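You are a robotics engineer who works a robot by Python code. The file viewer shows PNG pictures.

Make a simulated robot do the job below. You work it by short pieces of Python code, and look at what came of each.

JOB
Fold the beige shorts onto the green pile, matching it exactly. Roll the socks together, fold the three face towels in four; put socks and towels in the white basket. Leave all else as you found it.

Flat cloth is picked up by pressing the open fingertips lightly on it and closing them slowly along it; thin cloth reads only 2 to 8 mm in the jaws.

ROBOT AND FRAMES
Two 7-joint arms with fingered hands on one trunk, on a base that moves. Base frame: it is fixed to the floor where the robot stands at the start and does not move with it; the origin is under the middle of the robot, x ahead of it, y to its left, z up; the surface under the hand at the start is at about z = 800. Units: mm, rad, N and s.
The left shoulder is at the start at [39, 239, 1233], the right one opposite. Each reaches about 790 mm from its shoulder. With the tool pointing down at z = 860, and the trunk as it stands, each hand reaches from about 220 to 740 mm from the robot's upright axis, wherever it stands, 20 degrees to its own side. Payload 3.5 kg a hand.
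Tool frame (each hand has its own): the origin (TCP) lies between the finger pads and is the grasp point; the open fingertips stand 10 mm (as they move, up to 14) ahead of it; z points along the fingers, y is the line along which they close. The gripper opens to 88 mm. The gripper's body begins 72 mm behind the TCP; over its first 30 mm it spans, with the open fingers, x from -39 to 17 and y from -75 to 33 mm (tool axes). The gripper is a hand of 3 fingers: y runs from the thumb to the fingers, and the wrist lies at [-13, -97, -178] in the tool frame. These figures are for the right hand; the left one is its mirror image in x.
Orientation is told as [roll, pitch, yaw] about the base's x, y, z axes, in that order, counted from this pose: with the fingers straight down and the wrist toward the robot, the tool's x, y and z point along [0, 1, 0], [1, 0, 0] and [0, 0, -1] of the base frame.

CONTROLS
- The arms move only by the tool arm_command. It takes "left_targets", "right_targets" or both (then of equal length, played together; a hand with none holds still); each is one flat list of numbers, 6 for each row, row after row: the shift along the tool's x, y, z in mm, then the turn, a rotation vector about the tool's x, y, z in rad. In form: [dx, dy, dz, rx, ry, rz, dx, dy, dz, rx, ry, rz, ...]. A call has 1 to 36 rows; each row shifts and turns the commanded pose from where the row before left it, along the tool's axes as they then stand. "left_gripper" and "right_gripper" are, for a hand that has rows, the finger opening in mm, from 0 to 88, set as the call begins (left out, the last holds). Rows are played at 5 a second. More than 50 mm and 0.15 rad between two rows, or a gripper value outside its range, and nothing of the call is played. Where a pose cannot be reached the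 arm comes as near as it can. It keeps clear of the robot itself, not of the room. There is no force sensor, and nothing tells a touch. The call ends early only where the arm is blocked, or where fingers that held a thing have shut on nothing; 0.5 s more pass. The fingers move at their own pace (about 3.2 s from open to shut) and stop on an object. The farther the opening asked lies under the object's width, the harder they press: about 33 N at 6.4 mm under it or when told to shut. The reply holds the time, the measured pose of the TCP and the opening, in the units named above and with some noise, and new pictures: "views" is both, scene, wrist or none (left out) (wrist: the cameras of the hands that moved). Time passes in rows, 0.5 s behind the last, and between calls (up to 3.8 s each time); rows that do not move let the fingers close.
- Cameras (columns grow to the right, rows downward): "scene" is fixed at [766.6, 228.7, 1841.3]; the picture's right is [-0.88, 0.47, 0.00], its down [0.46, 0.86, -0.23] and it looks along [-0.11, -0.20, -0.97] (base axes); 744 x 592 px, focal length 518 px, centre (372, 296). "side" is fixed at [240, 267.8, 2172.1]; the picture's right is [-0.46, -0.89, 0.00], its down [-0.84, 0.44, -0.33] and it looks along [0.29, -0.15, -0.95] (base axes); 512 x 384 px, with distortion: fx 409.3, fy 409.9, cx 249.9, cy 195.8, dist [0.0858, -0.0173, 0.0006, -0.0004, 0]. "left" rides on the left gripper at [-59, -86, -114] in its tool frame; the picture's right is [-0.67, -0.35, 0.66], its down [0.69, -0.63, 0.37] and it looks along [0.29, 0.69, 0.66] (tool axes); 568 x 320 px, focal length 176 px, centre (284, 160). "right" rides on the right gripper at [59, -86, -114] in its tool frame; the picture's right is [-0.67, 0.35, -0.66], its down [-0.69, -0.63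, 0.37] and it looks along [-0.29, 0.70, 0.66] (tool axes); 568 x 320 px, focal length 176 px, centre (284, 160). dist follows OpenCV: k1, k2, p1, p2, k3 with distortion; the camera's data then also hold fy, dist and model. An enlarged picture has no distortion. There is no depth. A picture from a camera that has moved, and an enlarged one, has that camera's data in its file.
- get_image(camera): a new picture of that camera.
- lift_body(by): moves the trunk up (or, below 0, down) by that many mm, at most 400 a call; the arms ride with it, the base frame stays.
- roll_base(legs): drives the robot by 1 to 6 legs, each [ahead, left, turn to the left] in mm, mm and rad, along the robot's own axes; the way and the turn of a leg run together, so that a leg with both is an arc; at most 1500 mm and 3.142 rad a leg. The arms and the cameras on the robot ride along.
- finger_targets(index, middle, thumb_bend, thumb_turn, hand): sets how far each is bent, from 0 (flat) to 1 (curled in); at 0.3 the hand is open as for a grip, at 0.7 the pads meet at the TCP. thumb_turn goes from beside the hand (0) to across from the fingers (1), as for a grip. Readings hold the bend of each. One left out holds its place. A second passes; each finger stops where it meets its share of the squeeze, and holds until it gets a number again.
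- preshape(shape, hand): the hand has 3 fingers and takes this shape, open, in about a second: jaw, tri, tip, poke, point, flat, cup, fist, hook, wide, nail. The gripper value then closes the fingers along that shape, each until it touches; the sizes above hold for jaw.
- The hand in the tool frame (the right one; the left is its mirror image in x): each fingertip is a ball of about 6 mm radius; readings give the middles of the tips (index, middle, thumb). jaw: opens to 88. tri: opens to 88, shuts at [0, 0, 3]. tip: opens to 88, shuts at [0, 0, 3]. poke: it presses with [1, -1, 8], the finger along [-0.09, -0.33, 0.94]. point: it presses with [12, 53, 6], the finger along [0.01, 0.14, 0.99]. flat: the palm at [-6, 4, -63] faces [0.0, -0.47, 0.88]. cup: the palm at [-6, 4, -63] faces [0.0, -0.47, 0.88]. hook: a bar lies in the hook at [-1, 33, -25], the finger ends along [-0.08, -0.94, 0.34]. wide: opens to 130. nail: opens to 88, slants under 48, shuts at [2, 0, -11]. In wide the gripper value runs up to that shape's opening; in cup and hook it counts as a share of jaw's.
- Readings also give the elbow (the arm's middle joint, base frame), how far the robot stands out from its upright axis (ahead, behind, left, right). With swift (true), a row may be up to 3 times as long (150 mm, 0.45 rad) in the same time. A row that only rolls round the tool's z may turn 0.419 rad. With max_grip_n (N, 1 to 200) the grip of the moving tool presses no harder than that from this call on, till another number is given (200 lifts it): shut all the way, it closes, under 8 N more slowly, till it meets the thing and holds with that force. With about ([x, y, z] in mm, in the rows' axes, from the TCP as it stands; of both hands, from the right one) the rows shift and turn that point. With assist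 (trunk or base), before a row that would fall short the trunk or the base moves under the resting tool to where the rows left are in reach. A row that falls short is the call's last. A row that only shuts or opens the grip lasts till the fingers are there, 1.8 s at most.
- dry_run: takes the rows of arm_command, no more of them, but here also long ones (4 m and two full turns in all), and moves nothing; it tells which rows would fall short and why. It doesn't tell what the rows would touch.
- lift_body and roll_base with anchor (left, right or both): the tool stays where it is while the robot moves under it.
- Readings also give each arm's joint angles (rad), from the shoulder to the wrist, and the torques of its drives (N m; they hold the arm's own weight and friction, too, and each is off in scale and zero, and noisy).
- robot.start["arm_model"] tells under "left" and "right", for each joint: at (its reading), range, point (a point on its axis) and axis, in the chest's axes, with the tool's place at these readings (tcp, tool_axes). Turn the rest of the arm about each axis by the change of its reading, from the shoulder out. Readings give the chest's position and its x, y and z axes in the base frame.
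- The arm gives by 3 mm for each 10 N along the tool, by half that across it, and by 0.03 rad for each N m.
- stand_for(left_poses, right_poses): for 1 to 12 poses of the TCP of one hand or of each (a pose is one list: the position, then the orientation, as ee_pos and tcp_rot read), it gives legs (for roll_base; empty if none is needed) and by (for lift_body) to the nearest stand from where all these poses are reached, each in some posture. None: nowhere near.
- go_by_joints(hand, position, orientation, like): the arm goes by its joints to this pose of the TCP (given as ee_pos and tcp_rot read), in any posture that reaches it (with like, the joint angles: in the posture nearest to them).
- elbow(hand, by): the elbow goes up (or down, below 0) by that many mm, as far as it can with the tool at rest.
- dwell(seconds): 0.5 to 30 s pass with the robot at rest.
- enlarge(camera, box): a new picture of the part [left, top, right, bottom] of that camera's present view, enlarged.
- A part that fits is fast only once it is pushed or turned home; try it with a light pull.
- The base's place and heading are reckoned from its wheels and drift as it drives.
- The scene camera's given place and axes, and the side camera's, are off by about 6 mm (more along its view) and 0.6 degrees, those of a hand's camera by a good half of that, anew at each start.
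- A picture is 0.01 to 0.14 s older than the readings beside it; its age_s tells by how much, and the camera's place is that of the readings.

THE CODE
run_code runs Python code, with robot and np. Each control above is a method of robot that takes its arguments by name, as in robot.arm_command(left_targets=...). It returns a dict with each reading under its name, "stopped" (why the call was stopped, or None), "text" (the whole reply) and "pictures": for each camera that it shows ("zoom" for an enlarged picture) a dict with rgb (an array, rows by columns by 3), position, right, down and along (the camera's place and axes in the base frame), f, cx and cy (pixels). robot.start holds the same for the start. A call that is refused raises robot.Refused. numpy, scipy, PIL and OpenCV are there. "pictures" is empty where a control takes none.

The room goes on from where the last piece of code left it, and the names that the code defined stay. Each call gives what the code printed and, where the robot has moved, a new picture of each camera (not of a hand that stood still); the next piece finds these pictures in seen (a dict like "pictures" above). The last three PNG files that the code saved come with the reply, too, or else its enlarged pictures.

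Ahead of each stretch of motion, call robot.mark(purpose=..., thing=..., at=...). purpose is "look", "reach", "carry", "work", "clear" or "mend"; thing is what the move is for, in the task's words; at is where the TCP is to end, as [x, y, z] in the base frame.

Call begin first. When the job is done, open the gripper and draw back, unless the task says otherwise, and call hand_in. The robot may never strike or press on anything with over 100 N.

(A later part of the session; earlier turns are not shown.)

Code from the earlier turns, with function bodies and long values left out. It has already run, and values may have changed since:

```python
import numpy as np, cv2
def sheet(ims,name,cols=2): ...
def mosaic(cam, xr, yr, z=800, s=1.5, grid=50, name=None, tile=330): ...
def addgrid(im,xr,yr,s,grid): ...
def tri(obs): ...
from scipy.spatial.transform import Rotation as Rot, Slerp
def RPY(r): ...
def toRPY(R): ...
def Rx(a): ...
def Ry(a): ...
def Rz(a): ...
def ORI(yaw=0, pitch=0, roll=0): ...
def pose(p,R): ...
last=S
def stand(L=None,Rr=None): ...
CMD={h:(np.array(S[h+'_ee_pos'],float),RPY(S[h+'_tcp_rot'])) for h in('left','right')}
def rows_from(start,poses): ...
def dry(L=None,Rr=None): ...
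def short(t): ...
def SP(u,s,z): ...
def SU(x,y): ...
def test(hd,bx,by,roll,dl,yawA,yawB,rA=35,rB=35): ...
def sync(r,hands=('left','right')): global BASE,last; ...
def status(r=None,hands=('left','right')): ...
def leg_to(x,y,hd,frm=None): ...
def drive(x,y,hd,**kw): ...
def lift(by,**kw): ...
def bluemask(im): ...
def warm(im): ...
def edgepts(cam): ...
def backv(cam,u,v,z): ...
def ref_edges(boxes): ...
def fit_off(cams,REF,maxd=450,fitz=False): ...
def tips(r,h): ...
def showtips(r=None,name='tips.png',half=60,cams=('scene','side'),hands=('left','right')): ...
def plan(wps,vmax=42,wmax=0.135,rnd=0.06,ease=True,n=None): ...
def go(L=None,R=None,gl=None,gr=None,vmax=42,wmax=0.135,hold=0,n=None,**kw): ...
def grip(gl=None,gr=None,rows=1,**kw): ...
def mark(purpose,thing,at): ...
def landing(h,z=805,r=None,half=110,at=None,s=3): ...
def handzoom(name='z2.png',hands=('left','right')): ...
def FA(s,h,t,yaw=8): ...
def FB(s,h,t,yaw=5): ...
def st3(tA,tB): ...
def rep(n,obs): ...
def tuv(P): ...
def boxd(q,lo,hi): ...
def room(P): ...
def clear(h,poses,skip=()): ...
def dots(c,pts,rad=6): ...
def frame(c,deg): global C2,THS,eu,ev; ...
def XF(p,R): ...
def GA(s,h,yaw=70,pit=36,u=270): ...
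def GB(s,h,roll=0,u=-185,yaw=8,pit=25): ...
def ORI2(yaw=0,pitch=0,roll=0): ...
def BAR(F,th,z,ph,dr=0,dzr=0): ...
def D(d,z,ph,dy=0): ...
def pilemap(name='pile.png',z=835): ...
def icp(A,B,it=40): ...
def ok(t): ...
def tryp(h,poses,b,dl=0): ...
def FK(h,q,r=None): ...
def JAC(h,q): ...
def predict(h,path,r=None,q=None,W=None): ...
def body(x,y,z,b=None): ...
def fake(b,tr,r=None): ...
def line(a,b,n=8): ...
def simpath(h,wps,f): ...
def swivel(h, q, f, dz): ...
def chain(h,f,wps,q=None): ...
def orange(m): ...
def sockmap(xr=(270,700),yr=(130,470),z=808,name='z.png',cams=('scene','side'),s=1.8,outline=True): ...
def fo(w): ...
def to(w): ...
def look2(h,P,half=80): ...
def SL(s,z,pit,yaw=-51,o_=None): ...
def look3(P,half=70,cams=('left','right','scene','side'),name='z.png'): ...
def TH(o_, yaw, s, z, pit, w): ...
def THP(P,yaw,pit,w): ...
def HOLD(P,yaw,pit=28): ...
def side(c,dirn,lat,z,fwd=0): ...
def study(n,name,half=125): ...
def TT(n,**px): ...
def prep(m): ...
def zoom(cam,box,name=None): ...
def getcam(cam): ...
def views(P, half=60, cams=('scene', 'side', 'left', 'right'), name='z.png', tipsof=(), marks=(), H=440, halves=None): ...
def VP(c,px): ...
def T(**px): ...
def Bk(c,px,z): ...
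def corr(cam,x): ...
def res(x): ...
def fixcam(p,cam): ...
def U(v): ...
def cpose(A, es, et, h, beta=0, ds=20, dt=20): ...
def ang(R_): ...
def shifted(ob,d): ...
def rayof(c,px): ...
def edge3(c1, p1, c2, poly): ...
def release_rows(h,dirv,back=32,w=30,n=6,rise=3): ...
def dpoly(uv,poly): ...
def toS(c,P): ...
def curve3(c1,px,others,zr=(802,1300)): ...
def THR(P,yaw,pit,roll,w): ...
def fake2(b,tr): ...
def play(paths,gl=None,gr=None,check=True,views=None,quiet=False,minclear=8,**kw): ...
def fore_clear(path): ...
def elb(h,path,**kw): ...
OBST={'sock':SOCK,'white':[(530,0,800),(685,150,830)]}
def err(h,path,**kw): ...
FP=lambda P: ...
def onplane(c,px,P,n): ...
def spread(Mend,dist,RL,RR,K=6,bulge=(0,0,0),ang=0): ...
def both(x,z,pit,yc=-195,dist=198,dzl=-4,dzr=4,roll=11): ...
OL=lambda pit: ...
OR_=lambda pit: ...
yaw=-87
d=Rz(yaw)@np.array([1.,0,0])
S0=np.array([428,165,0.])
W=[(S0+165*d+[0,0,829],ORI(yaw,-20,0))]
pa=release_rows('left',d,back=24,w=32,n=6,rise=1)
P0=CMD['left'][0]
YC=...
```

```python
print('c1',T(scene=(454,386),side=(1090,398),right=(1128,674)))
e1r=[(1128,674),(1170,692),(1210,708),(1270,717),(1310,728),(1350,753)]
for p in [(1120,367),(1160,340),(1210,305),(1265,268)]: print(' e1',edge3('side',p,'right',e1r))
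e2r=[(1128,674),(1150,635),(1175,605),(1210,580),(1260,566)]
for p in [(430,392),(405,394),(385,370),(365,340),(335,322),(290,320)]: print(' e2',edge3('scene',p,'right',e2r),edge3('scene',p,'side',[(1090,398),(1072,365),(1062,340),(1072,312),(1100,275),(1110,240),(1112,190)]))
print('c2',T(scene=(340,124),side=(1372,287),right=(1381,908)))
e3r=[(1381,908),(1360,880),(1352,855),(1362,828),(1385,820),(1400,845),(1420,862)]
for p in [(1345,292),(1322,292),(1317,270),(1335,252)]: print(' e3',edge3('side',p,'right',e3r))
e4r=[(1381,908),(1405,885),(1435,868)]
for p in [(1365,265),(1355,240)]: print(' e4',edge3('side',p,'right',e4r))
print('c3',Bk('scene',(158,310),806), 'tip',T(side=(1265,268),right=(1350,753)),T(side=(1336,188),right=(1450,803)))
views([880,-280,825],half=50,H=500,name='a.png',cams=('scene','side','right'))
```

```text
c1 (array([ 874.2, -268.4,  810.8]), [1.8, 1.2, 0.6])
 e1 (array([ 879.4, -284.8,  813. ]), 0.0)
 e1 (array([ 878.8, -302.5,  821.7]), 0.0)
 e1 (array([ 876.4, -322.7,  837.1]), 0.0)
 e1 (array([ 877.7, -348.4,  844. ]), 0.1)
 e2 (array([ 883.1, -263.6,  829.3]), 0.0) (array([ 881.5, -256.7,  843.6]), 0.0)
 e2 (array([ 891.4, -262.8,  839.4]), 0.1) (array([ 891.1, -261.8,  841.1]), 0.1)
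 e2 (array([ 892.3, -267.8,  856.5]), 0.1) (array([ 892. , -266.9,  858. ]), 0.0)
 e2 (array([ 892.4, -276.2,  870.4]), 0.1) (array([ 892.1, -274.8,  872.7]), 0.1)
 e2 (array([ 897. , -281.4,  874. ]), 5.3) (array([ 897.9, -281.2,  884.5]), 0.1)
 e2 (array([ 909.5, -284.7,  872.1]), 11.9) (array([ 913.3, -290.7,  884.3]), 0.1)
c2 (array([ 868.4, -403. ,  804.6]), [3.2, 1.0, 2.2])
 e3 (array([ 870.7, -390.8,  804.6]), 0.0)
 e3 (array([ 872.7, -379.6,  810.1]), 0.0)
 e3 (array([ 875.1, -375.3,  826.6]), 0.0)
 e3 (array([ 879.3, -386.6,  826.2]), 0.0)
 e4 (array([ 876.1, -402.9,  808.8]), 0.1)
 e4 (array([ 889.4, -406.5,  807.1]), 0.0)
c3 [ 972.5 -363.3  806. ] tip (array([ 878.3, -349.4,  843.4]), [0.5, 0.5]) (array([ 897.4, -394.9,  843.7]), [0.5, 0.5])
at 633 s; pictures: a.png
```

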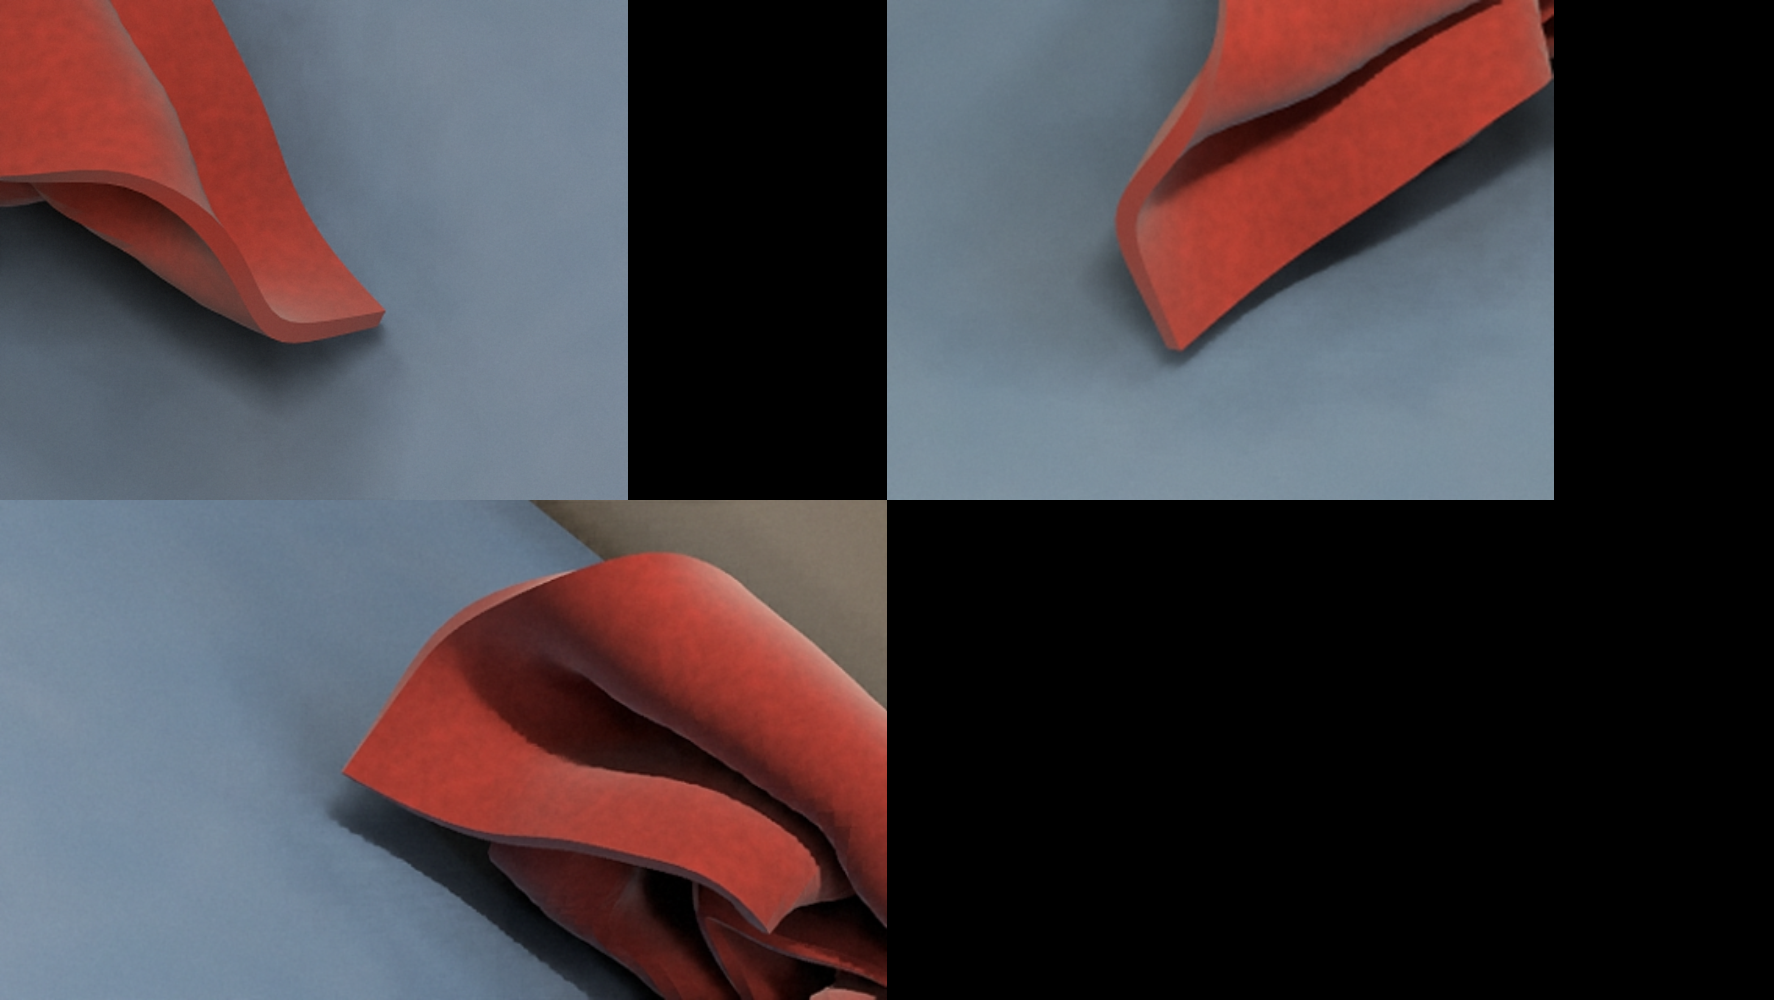

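```python
views([900,-345,825],half=105,H=500)
def sil(c,poly,y):
    # the line in the xz plane at this y of the surface swept by the rays of a silhouette
    poly=np.array(poly,float); pts=[]
    for a,b in zip(poly[:-1],poly[1:]):
        for t in np.linspace(0,1,40):
            o,d=rayof(c,a+(b-a)*t); s=(y-o[1])/d[1]; P=o+d*s
            if s>0 and 850<P[0]<990 and 800<P[2]<920: pts.append(P[[0,2]])
    return np.array(pts)
import matplotlib; matplotlib.use('Agg'); import matplotlib.pyplot as plt
SIL={'r top':('right',[(1270,563),(1295,559),(1320,570),(1360,603),(1420,652),(1470,700),(1510,742)]),
 'r low':('right',[(1250,622),(1290,648),(1340,678),(1385,708),(1420,752)]),
 'side front':('side',[(1090,297),(1150,277),(1200,245),(1250,224),(1290,190),(1312,140)]),
 'scene front':('scene',[(375,335),(355,290),(330,245),(305,197),(280,155),(250,135)]),
 'scene back':('scene',[(165,302),(150,240),(135,180),(118,140)]),
 'scene e1':('scene',[(454,386),(420,340),(395,280),(350,205)]),
 'side e1':('side',[(1090,398),(1120,367),(1160,340),(1210,305),(1265,268)])}
fig,ax=plt.subplots(1,3,figsize=(15,5))
for a,y in zip(ax,(-305,-325,-345)):
    for k,(c,pl) in SIL.items():
        q=sil(c,pl,y)
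        if len(q): a.plot(q[:,0],q[:,1],'.',label=k,ms=3)
    a.set_aspect('equal'); a.set_xlim(850,990); a.set_ylim(800,920); a.grid(); a.set_title(str(y)); a.legend(fontsize=7)
plt.savefig('p.png')
for pit in (25,35,45):
    W=[((850,-330,915),ORI(5,pit,0)),((900,-325,868),ORI(5,pit,0))]
    p=plan({'right':W}); print(pit,err('right',p['right']),elb('right',p['right']),dry(Rr=p['right'])[:100])
```

```text
Traceback (most recent call last):
  File "code289", line 10, in <module>
    import matplotlib; matplotlib.use('Agg'); import matplotlib.pyplot as plt
    ^^^^^^^^^^^^^^^^^
ModuleNotFoundError: No module named 'matplotlib'
at 633 s; pictures: z.png
```

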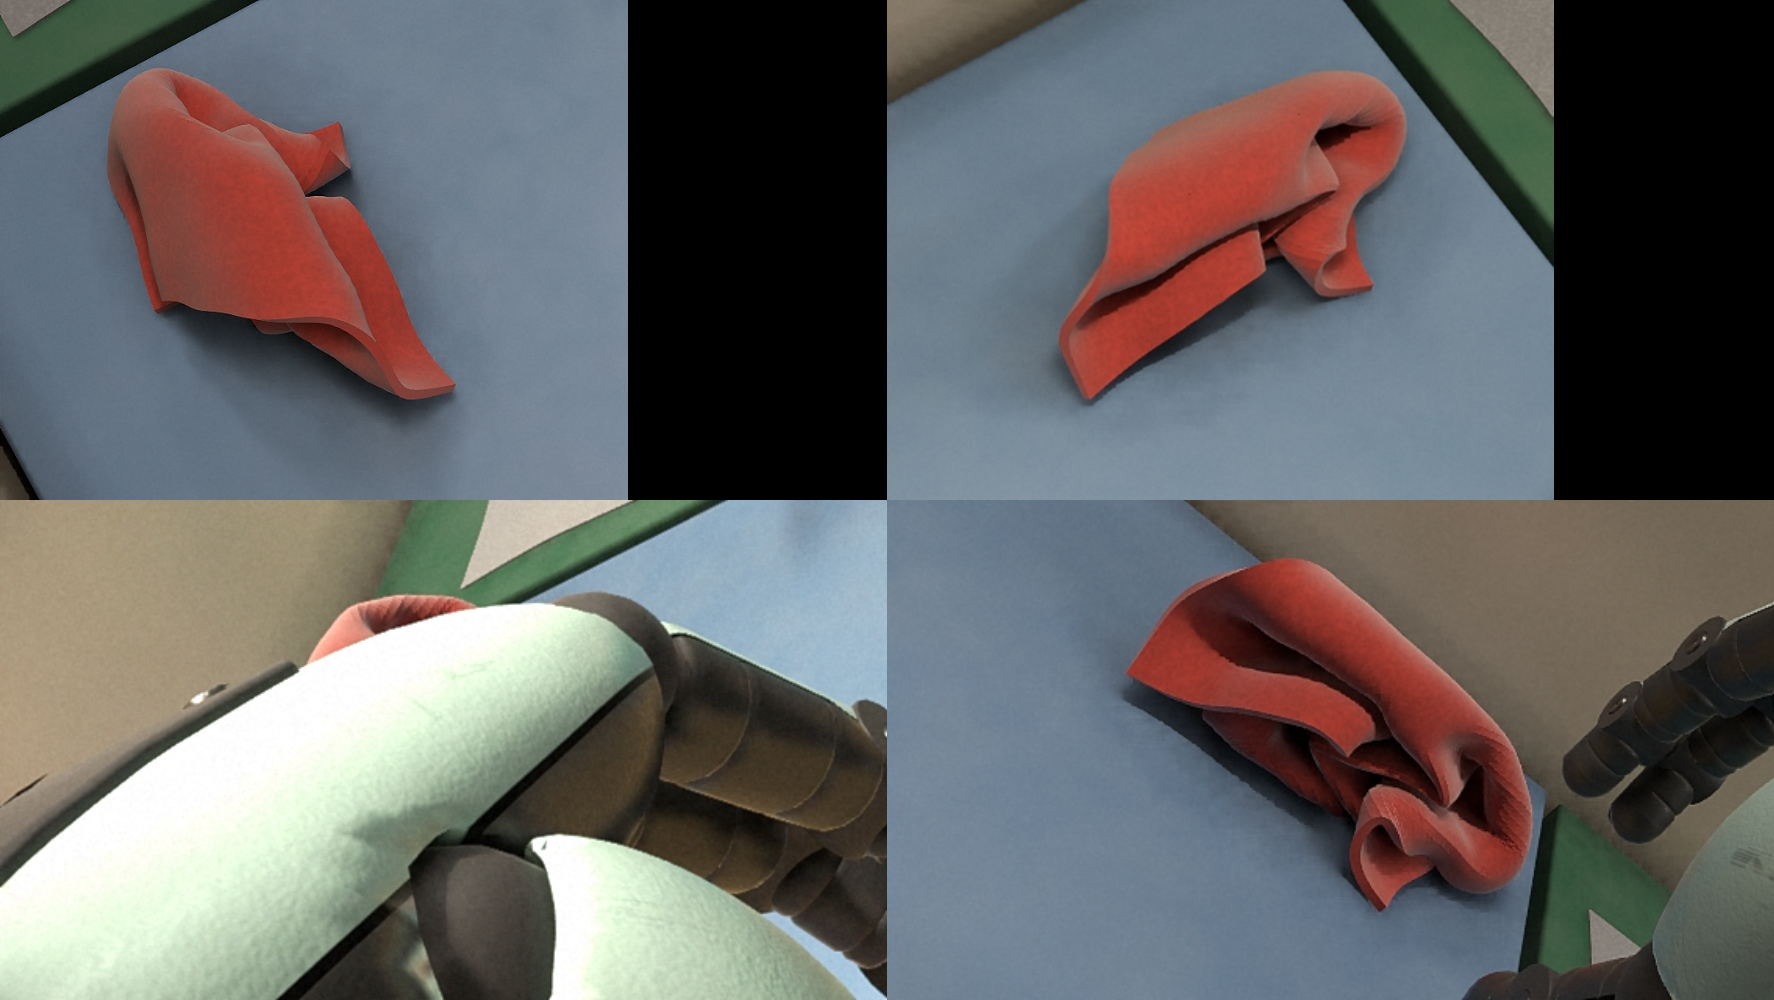

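```python
SIL={'r top':('right',[(1270,563),(1295,559),(1320,570),(1360,603),(1420,652),(1470,700),(1510,742)]),
 'r low':('right',[(1250,622),(1290,648),(1340,678),(1385,708),(1420,752)]),
 'side front':('side',[(1090,297),(1150,277),(1200,245),(1250,224),(1290,190),(1312,140)]),
 'scene front':('scene',[(375,335),(355,290),(330,245),(305,197),(280,155),(250,135)]),
 'scene back':('scene',[(165,302),(150,240),(135,180),(118,140)]),
 'scene e1':('scene',[(454,386),(420,340),(395,280),(350,205)]),
 'side e1':('side',[(1090,398),(1120,367),(1160,340),(1210,305),(1265,268)])}
cols=[(255,0,0),(255,128,0),(0,160,0),(0,0,255),(160,0,160),(0,170,170),(120,120,0)]
ims=[]
for y in (-305,-325,-345):
    im=np.full((480,560,3),255,np.uint8)
    for x in range(850,991,10): cv2.line(im,((x-850)*4,0),((x-850)*4,480),(225,225,225),1); cv2.putText(im,str(x),((x-850)*4,475),0,0.35,(0,0,0))
    for z in range(800,921,10): cv2.line(im,(0,(920-z)*4),(560,(920-z)*4),(225,225,225),1); cv2.putText(im,str(z),(0,(920-z)*4),0,0.35,(0,0,0))
    for i,(k,(c,pl)) in enumerate(SIL.items()):
        for x,z in sil(c,pl,y): cv2.circle(im,(int((x-850)*4),int((920-z)*4)),2,cols[i],-1)
        cv2.putText(im,k,(440,20+16*i),0,0.5,cols[i])
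    ims.append(im)
sheet(ims,'p.png',cols=3)
for pit in (25,35,45):
    W=[((850,-330,915),ORI(5,pit,0)),((900,-325,868),ORI(5,pit,0))]
    p=plan({'right':W}); print(pit,err('right',p['right']),elb('right',p['right']),dry(Rr=p['right'])[:100])
```

```text
25 0.2 ('elbow end', [488.0, -481.0, 1043.0], 'q', [1.48, 0.68, -1.29, 0.94, 0.74, -0.64, 1.25], 'min clear', [('table', (133, 7, 'w')), ('table2', (158, 7, 'fore2'))]) every row is in reach
right fingertips at the last pose, as now bent (base frame): [[923.0, -318.0, 
35 0.3 ('elbow end', [478.0, -495.0, 1019.0], 'q', [1.38, 0.7, -1.22, 1.04, 0.27, -0.62, 1.59], 'min clear', [('table', (103, 7, 'w')), ('table2', (131, 7, 'fore1'))]) every row is in reach
right fingertips at the last pose, as now bent (base frame): [[921.0, -319.0, 
45 0.3 ('elbow end', [468.0, -498.0, 992.0], 'q', [1.28, 0.68, -1.14, 1.06, -0.18, -0.64, 1.91], 'min clear', [('table', (70, 7, 'w')), ('table2', (101, 7, 'fore1'))]) every row is in reach
right fingertips at the last pose, as now bent (base frame): [[919.0, -319.0,
at 633 s; pictures: scene, side, p.png
```

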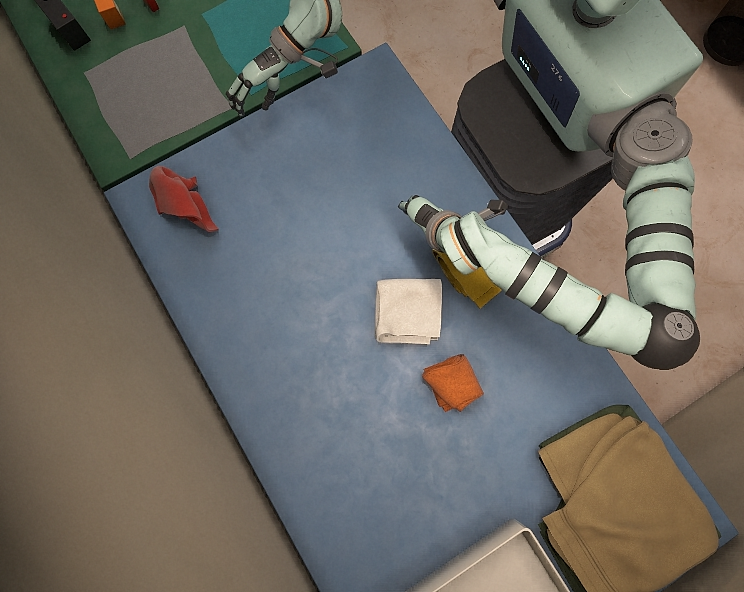

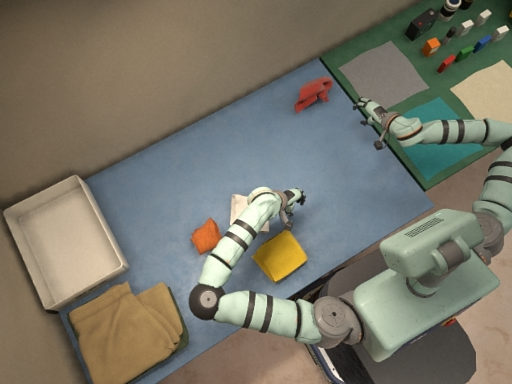

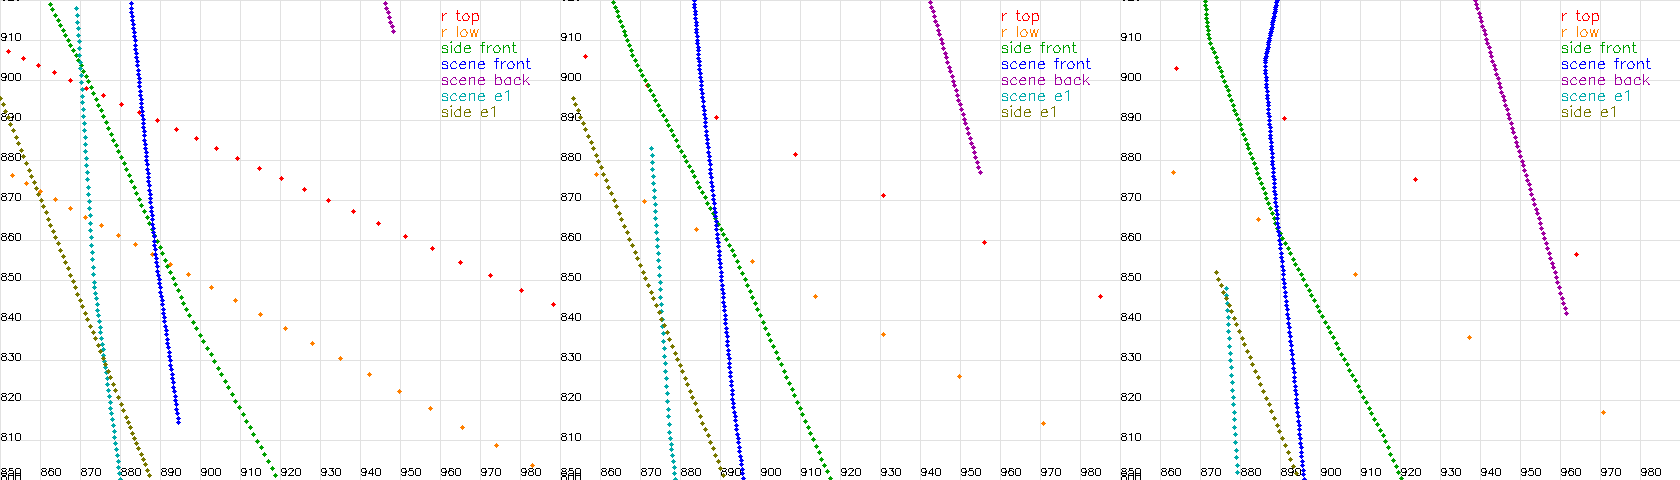

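```python
w=46
W=[THP((835,-332,880),3,46,w),THP((878,-326,857),3,48,w),THP((900,-325,851),3,48,w)]
p=plan({'right':W},[36,20,12]); print(len(p['right']),err('right',p['right']),elb('right',p['right']),clear('right',p['right']))
mark('reach','red face towel',W[-1][0])
r=play(p,gr=w)
print(tips(last,'right').round(1))
views([900,-325,860],half=70,H=500,tipsof=('right',),cams=('scene','side','right'))
```

```text
11 0.3 ('elbow end', [475.0, -476.0, 993.0], 'q', [1.31, 0.61, -1.15, 0.93, -0.3, -0.63, 2.02], 'min clear', [('table', (67, 10, 'w')), ('table2', (105, 8, 'fore1'))]) (66, 10, 'cam', 'table')
t 636.3 stopped None base [101.9, -169.1, 0.014] chest [139.1, -162.4, 1090.3]
right [915.4, -324.2, 874.8] err [-2.6 -0.1 -0.4] rpy [ -0.1 -47.7   3.2] w 44.2 elbow [471.0, -484.0, 993.0] tips [[5.0, 29.1, 4.1], [-9.3, 29.1, 2.3], [-0.8, -29.1, 3.0]]
[[ 937.7 -318.   893.6]
 [ 937.1 -332.3  894.8]
 [ 898.1 -326.   851.3]]
at 637 s; pictures: scene, right, side, z.png
```

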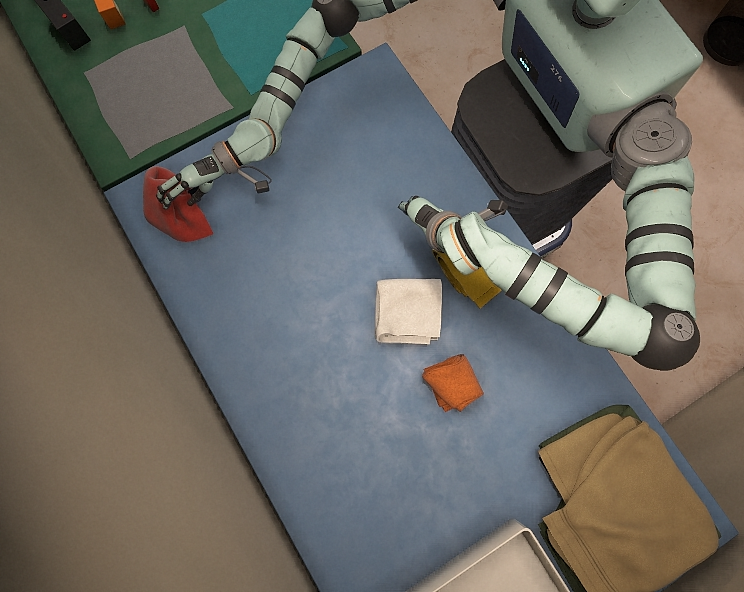

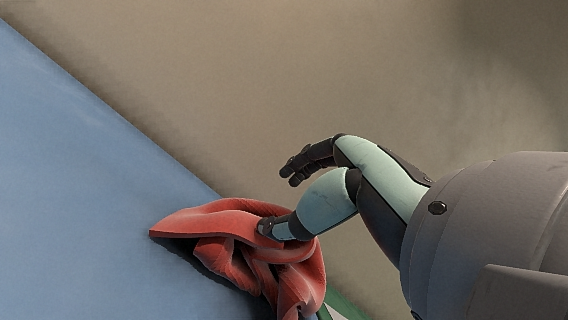

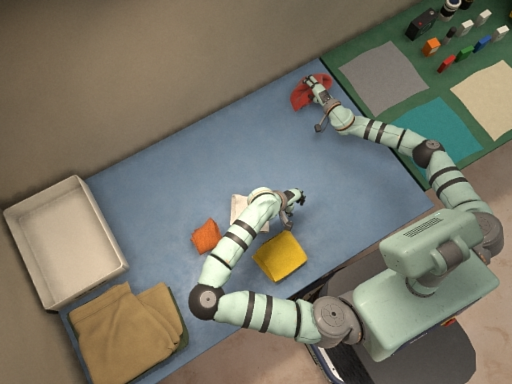

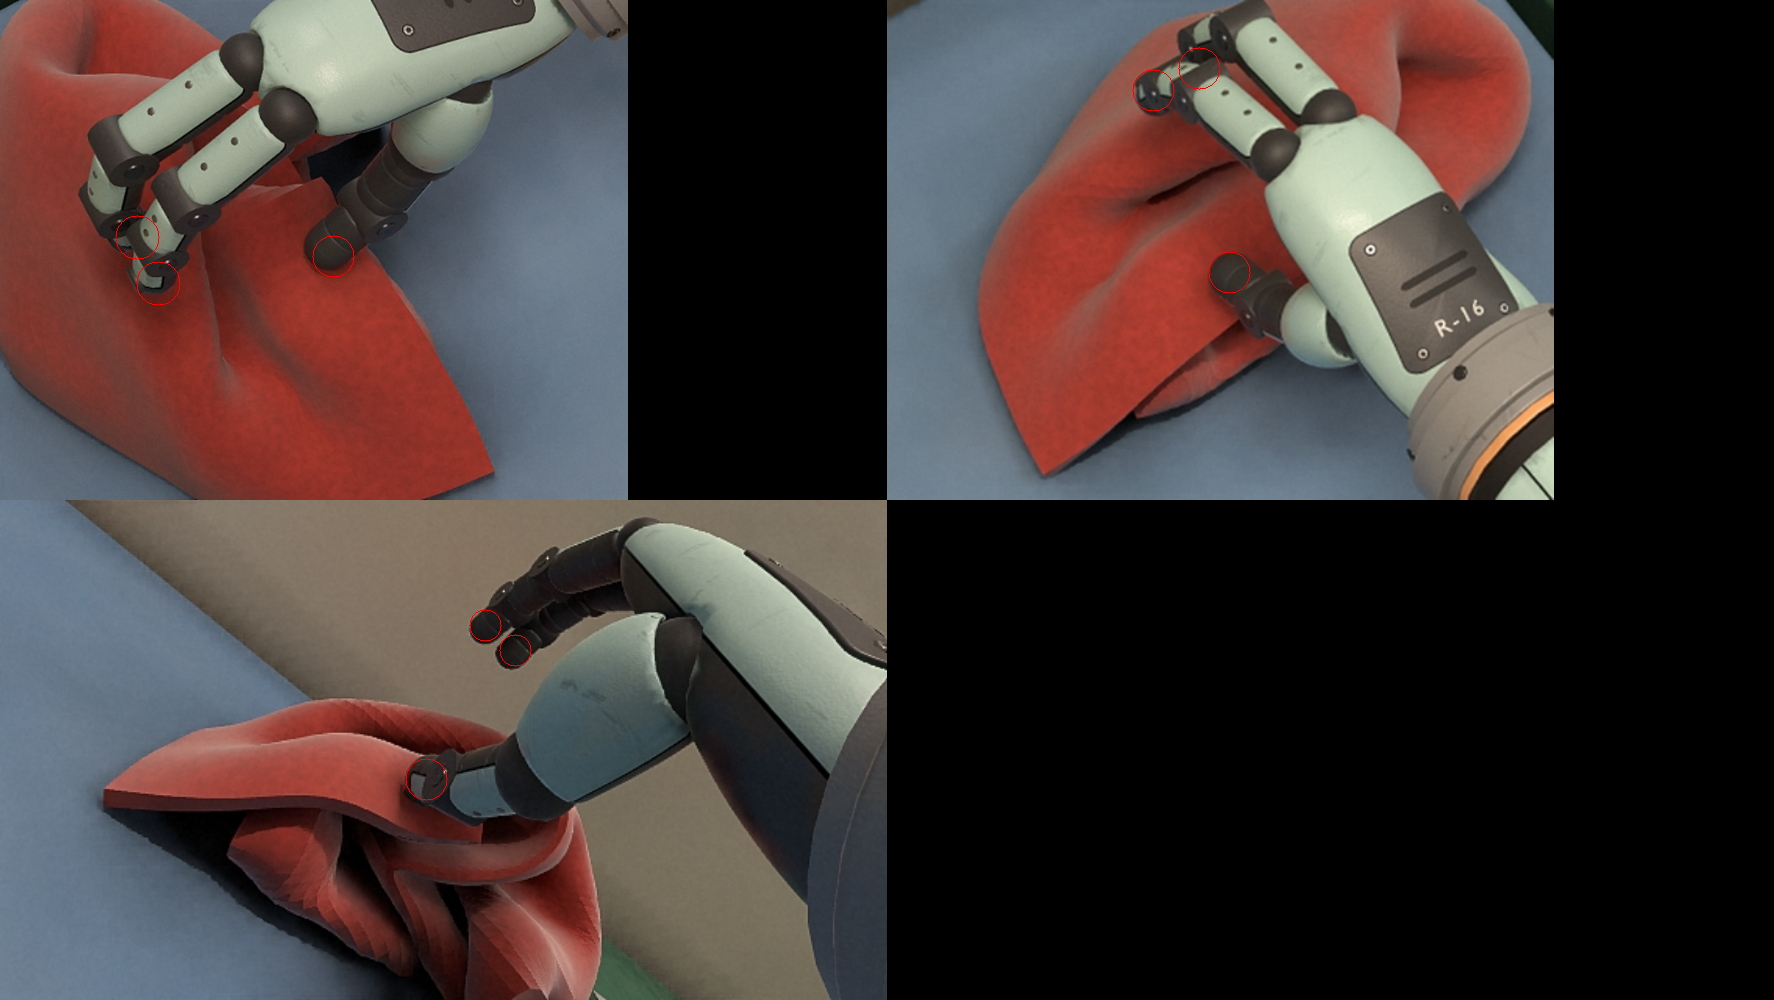

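```python
print('c1',T(scene=(493,470),side=(1044,475),right=(105,797)))
e1r=[(105,797),(160,800),(230,803),(290,800),(340,802),(390,820),(440,833),(478,833)]
for p in [(1075,452),(1105,430),(1140,400),(1190,360),(1230,325)]: print(' e1',edge3('side',p,'right',e1r))
e2s=[(1044,475),(1015,415),(990,360),(979,310),(990,255),(1020,200)]
for p in [(460,485),(430,497)]: print(' e2',edge3('scene',p,'side',e2s))
e2r=[(105,790),(150,758),(200,731),(240,722),(300,702),(340,699)]
for p in [(1025,435),(1005,395),(985,345),(980,295)]: print(' e2',edge3('side',p,'right',e2r))
print('lump',T(side=(1137,413),right=(229,853)))
for yaw in (-20,-35,-50,-65):
    W=[THP((850,-270,850),yaw,40,34),THP((895,-288,808),yaw,42,34)]
    p=plan({'right':W}); print(yaw,err('right',p['right']),elb('right',p['right']),dry(Rr=p['right'])[:260])
```

```text
c1 (array([ 889.7, -268.4,  802.5]), [1.1, 2.5, 1.4])
 e1 (array([ 887.8, -275.1,  808.8]), 0.0)
 e1 (array([ 886.8, -283.4,  815.7]), 0.1)
 e1 (array([ 886.7, -293.9,  824.2]), 0.1)
 e1 (array([ 885.5, -308. ,  836.8]), 0.0)
 e1 (array([ 888.5, -322.1,  840.3]), 0.1)
 e2 (array([ 897.9, -260.1,  823. ]), 0.1)
 e2 (array([ 907.4, -262.2,  820.2]), 0.0)
 e2 (array([ 904. , -268.8,  799.1]), 0.0)
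 e2 (array([ 918.3, -270.1,  799.2]), 0.0)
 e2 (array([ 935.5, -273.1,  799.5]), 0.0)
 e2 (array([ 949. , -278.5,  803.1]), 0.1)
lump (array([ 891.1, -298.6,  808.4]), [1.0, 1.0])
-20 0.3 ('elbow end', [479.0, -360.0, 980.0], 'q', [1.39, 0.23, -1.1, 0.51, -0.06, -1.03, 2.04], 'min clear', [('table', (39, 6, 'w')), ('table2', (105, 2, 'elbow'))]) every row is in reach
right fingertips at the last pose, as now bent (base frame): [[933.0, -298.0, 842.0], [927.0, -311.0, 843.0], [889.0, -288.0, 804.0]]
-35 86.2 ('elbow end', [452.0, -248.0, 1011.0], 'q', [1.55, -0.08, -1.14, 0.1, 0.04, -1.04, 2.14], 'min clear', [('table', (64, 7, 'w')), ('table2', (106, 0, 'fore0'))]) right hand would fall short: row 8, 9 (row 8: the arm is stretched; short by 18.0 mm and 0.017 rad; the last pose is in reach with the trunk moved by -100.0 mm; with assist the robot looks for a place from which the rows are in reach)
right fingertips at the l
-50 260.2 ('elbow end', [441.0, -226.0, 1019.0], 'q', [1.59, -0.11, -1.23, 0.21, 0.3, -1.34, 2.24], 'min clear', [('table', (68, 0, 'w')), ('white', (87, 9, 'w'))]) right hand would fall short: row 9, 10, 11 (row 9: the arm is stretched; short by 20.0 mm and 0.052 rad; the last pose is in reach with the trunk moved by -150.0 mm; with assist the robot looks for a place from which the rows are in reach)
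right fingertips at 
-65 240.0 ('elbow end', [409.0, -184.0, 1031.0], 'q', [1.7, -0.33, -1.29, 0.07, 0.43, -1.33, 2.27], 'min clear', [('table', (67, 0, 'w')), ('white', (78, 12, 'w'))]) right hand would fall short: row 8, 9, 10, 11, 12, 13 (row 8: the arm is stretched; short by 4.0 mm and 0.07 rad; the last pose is in reach with the trunk moved by -150.0 mm; with assist the robot looks for a place from which the rows are in reach)
right finge
at 637 s; pictures: scene, side
```

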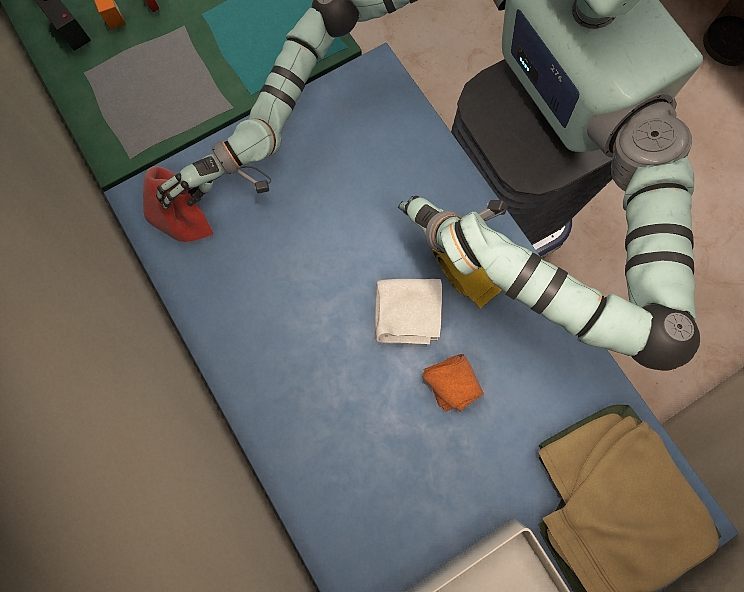

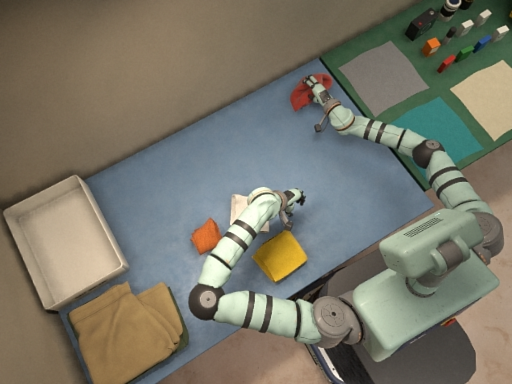

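```python
status(last); print(CMD['right'][0],CMD['left'][0])
views([905,-300,825],half=70,H=500,tipsof=('right',),cams=('scene','side','right'))
```

```text
t 636.3 stopped None base [101.9, -169.1, 0.014] chest [139.1, -162.4, 1090.3]
left [520.6, -39.3, 957.8] err [ 0.6  0.7 -2.2] rpy [-14.9   0.3 -65.2] w 35.4 elbow [372.0, 312.0, 1145.0] tips [[-5.0, 23.1, 3.5], [8.9, 24.2, 3.1], [0.0, -23.4, 1.8]]
right [915.4, -324.2, 874.8] err [-2.6 -0.1 -0.4] rpy [ -0.1 -47.7   3.2] w 44.2 elbow [471.0, -484.0, 993.0] tips [[5.0, 29.1, 4.1], [-9.3, 29.1, 2.3], [-0.8, -29.1, 3.0]]
[ 917.96845374 -324.05831324  875.16791046] [520. -40. 960.]
at 637 s; pictures: z.png
```

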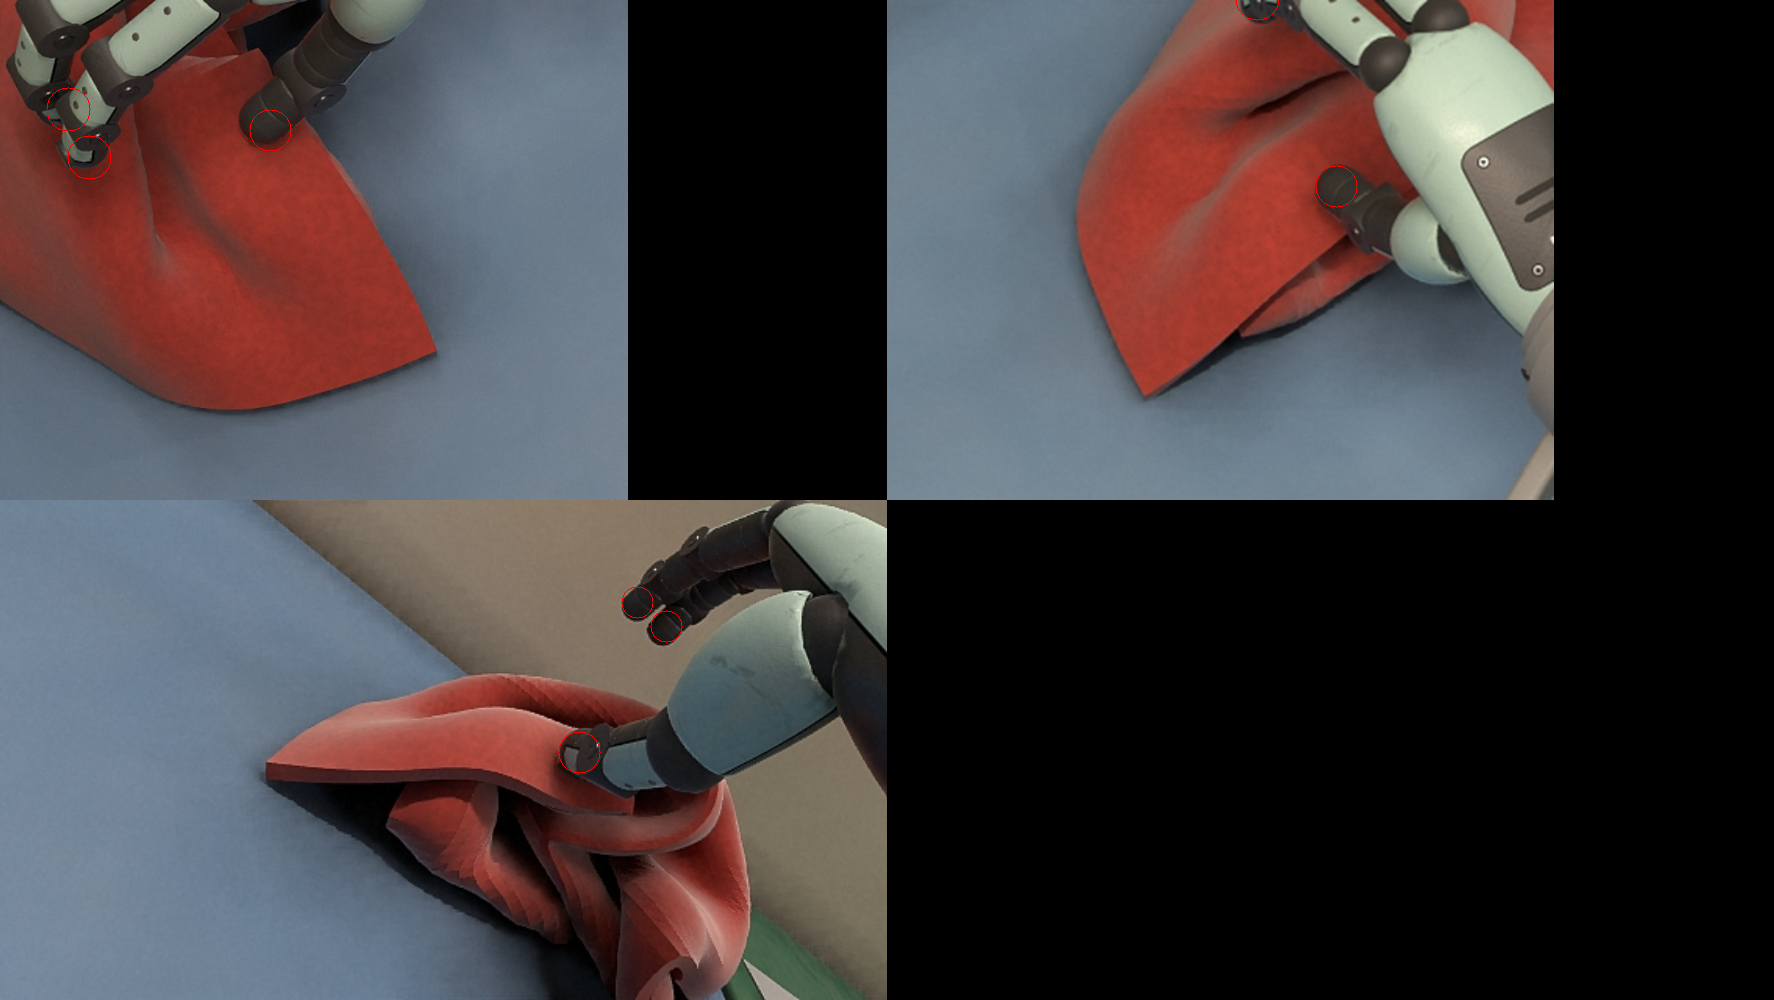

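```python
for px in [(330,716),(400,692),(450,678),(500,675),(560,683)]:
    o,d=rayof('right',px); print('top',px,[(o+d*(x-o[0])/d[0]).round().tolist() for x in (915,930,945)])
for px in [(410,716),(450,709),(500,708),(550,722)]:
    o,d=rayof('right',px); print('2nd',px,[(o+d*(x-o[0])/d[0]).round().tolist() for x in (900,910,920)])
print('c1',T(scene=(436,351),side=(1146,397),right=(267,770)))
print('e2',[Bk('scene',p,804).tolist() for p in [(380,372),(300,398),(230,408),(170,400),(100,358)]])
n0=U([0,0.55,0.83]); e2=U([1,-0.03,0.02]); e1=U([0,-0.83,0.55])
for yaw in (0,-10,-20,-26):
    R_=ORI(yaw,42,0); y=R_[:,1]; rv=np.cross(n0,y); rv=U(rv)*np.arccos(n0@y); M=Rot.from_rotvec(rv).as_matrix()
    a=R_.T@M@e2; b=R_.T@M@e1
    W=[THP((860,-274,812),yaw,42,48),THP((905,-287,807.5),yaw,42,48)]
    p=plan({'right':W})
    print(yaw,'e2 angle',np.degrees(np.arctan2(a[0],a[2])).round(),'e1',np.degrees(np.arctan2(b[0],b[2])).round(),err('right',p['right']),elb('right',p['right'])[3:],clear('right',p['right']),dry(Rr=p['right'])[:60])
```

```text
top (330, 716) [[915.0, -271.0, 808.0], [930.0, -271.0, 800.0], [945.0, -271.0, 791.0]]
top (400, 692) [[915.0, -280.0, 825.0], [930.0, -281.0, 819.0], [945.0, -282.0, 812.0]]
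top (450, 678) [[915.0, -287.0, 838.0], [930.0, -289.0, 832.0], [945.0, -290.0, 827.0]]
top (500, 675) [[915.0, -297.0, 848.0], [930.0, -300.0, 844.0], [945.0, -302.0, 840.0]]
top (560, 683) [[915.0, -312.0, 858.0], [930.0, -316.0, 855.0], [945.0, -321.0, 852.0]]
2nd (410, 716) [[900.0, -285.0, 829.0], [910.0, -286.0, 824.0], [920.0, -287.0, 820.0]]
2nd (450, 709) [[900.0, -291.0, 837.0], [910.0, -293.0, 833.0], [920.0, -295.0, 829.0]]
2nd (500, 708) [[900.0, -301.0, 845.0], [910.0, -303.0, 842.0], [920.0, -306.0, 839.0]]
2nd (550, 722) [[900.0, -314.0, 851.0], [910.0, -317.0, 849.0], [920.0, -321.0, 846.0]]
c1 (array([ 889.6, -268.5,  802.4]), [0.9, 2.4, 1.6])
e2 [[906.4, -270.4, 804.0], [929.4, -274.0, 804.0], [948.0, -280.6, 804.0], [962.0, -290.8, 804.0], [974.5, -311.7, 804.0]]
0 e2 angle -17.0 e1 -105.0 0.2 ([1.37, 0.39, -1.19, 0.62, -0.22, -0.58, 1.96], 'min clear', [('table', (43, 4, 'w')), ('table2', (101, 1, 'fore0'))]) (35, 4, 'cam', 'table') every row is in reach
right fingertips at the last pose, as 
-10 e2 angle -7.0 e1 -95.0 0.3 ([1.39, 0.29, -1.14, 0.51, -0.14, -0.77, 1.98], 'min clear', [('table', (43, 4, 'w')), ('table2', (103, 1, 'elbow'))]) (35, 4, 'cam', 'table') every row is in reach
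right fingertips at the last pose, as 
-20 e2 angle 3.0 e1 -85.0 7.0 ([1.5, 0.06, -1.16, 0.09, -0.12, -0.77, 2.06], 'min clear', [('table', (44, 4, 'w')), ('table2', (103, 2, 'elbow'))]) (35, 5, 'cam', 'table') right hand would fall short: row 6 (row 6: the arm is stretc
-26 e2 angle 9.0 e1 -79.0 311.3 ([1.68, -0.27, -1.25, 0.03, -0.14, -0.51, 2.13], 'min clear', [('table', (47, 4, 'w')), ('white', (84, 6, 'w'))]) (35, 6, 'cam', 'table') right hand would fall short: row 6, 7 (row 6: the arm is str
at 637 s; pictures: scene, side
```

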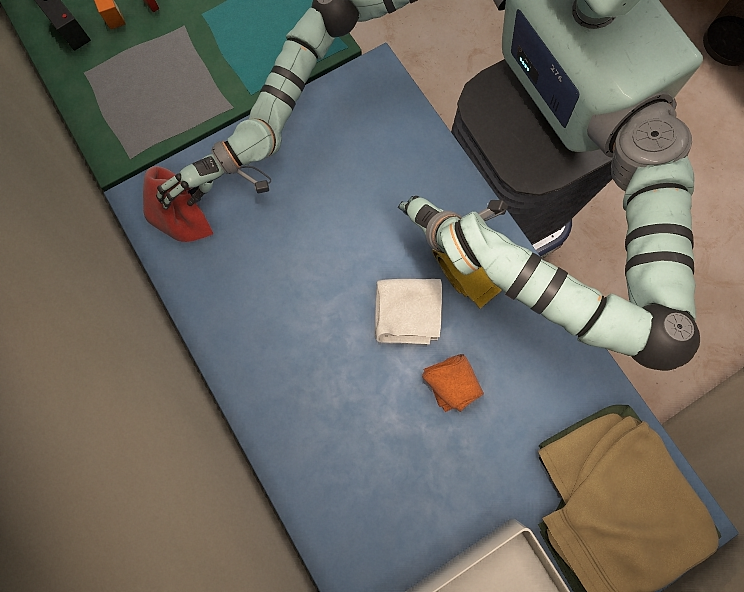

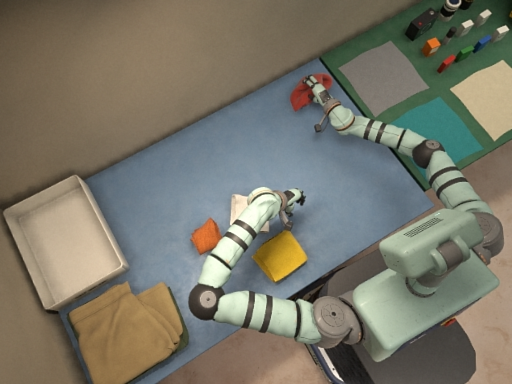

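```python
w=50
W=[THP((872,-316,858),2,46,w),THP((856,-294,830),-2,43,w),THP((870,-285,808.5),-5,42,w),THP((908,-287,808),-5,42,w)]
p=plan({'right':W},[20,20,14,12]); print(len(p['right']),err('right',p['right']),elb('right',p['right']),clear('right',p['right']))
mark('reach','red face towel',W[-1][0])
r=play(p,gr=w)
print(tips(last,'right').round(1))
views([905,-290,820],half=55,H=500,tipsof=('right',),cams=('scene','side','right'))
```

```text
11 0.2 ('elbow end', [485.0, -387.0, 987.0], 'q', [1.4, 0.33, -1.19, 0.53, -0.17, -0.66, 1.98], 'min clear', [('table', (44, 10, 'w')), ('table2', (100, 4, 'elbow'))]) (37, 10, 'cam', 'table')
t 640.2 stopped None base [101.9, -169.1, 0.014] chest [139.1, -162.1, 1090.4]
right [927.9, -289.7, 830.0] err [-1.9 -0.8 -1.5] rpy [  0.  -42.1  -5.1] w 49.0 elbow [482.0, -398.0, 985.0] tips [[5.3, 30.2, 3.7], [-9.5, 30.1, 3.1], [0.1, -32.3, 1.2]]
[[ 953.2 -286.6  847.5]
 [ 951.4 -301.3  847.9]
 [ 904.8 -287.5  807.4]]
at 640 s; pictures: scene, right, side, z.png
```

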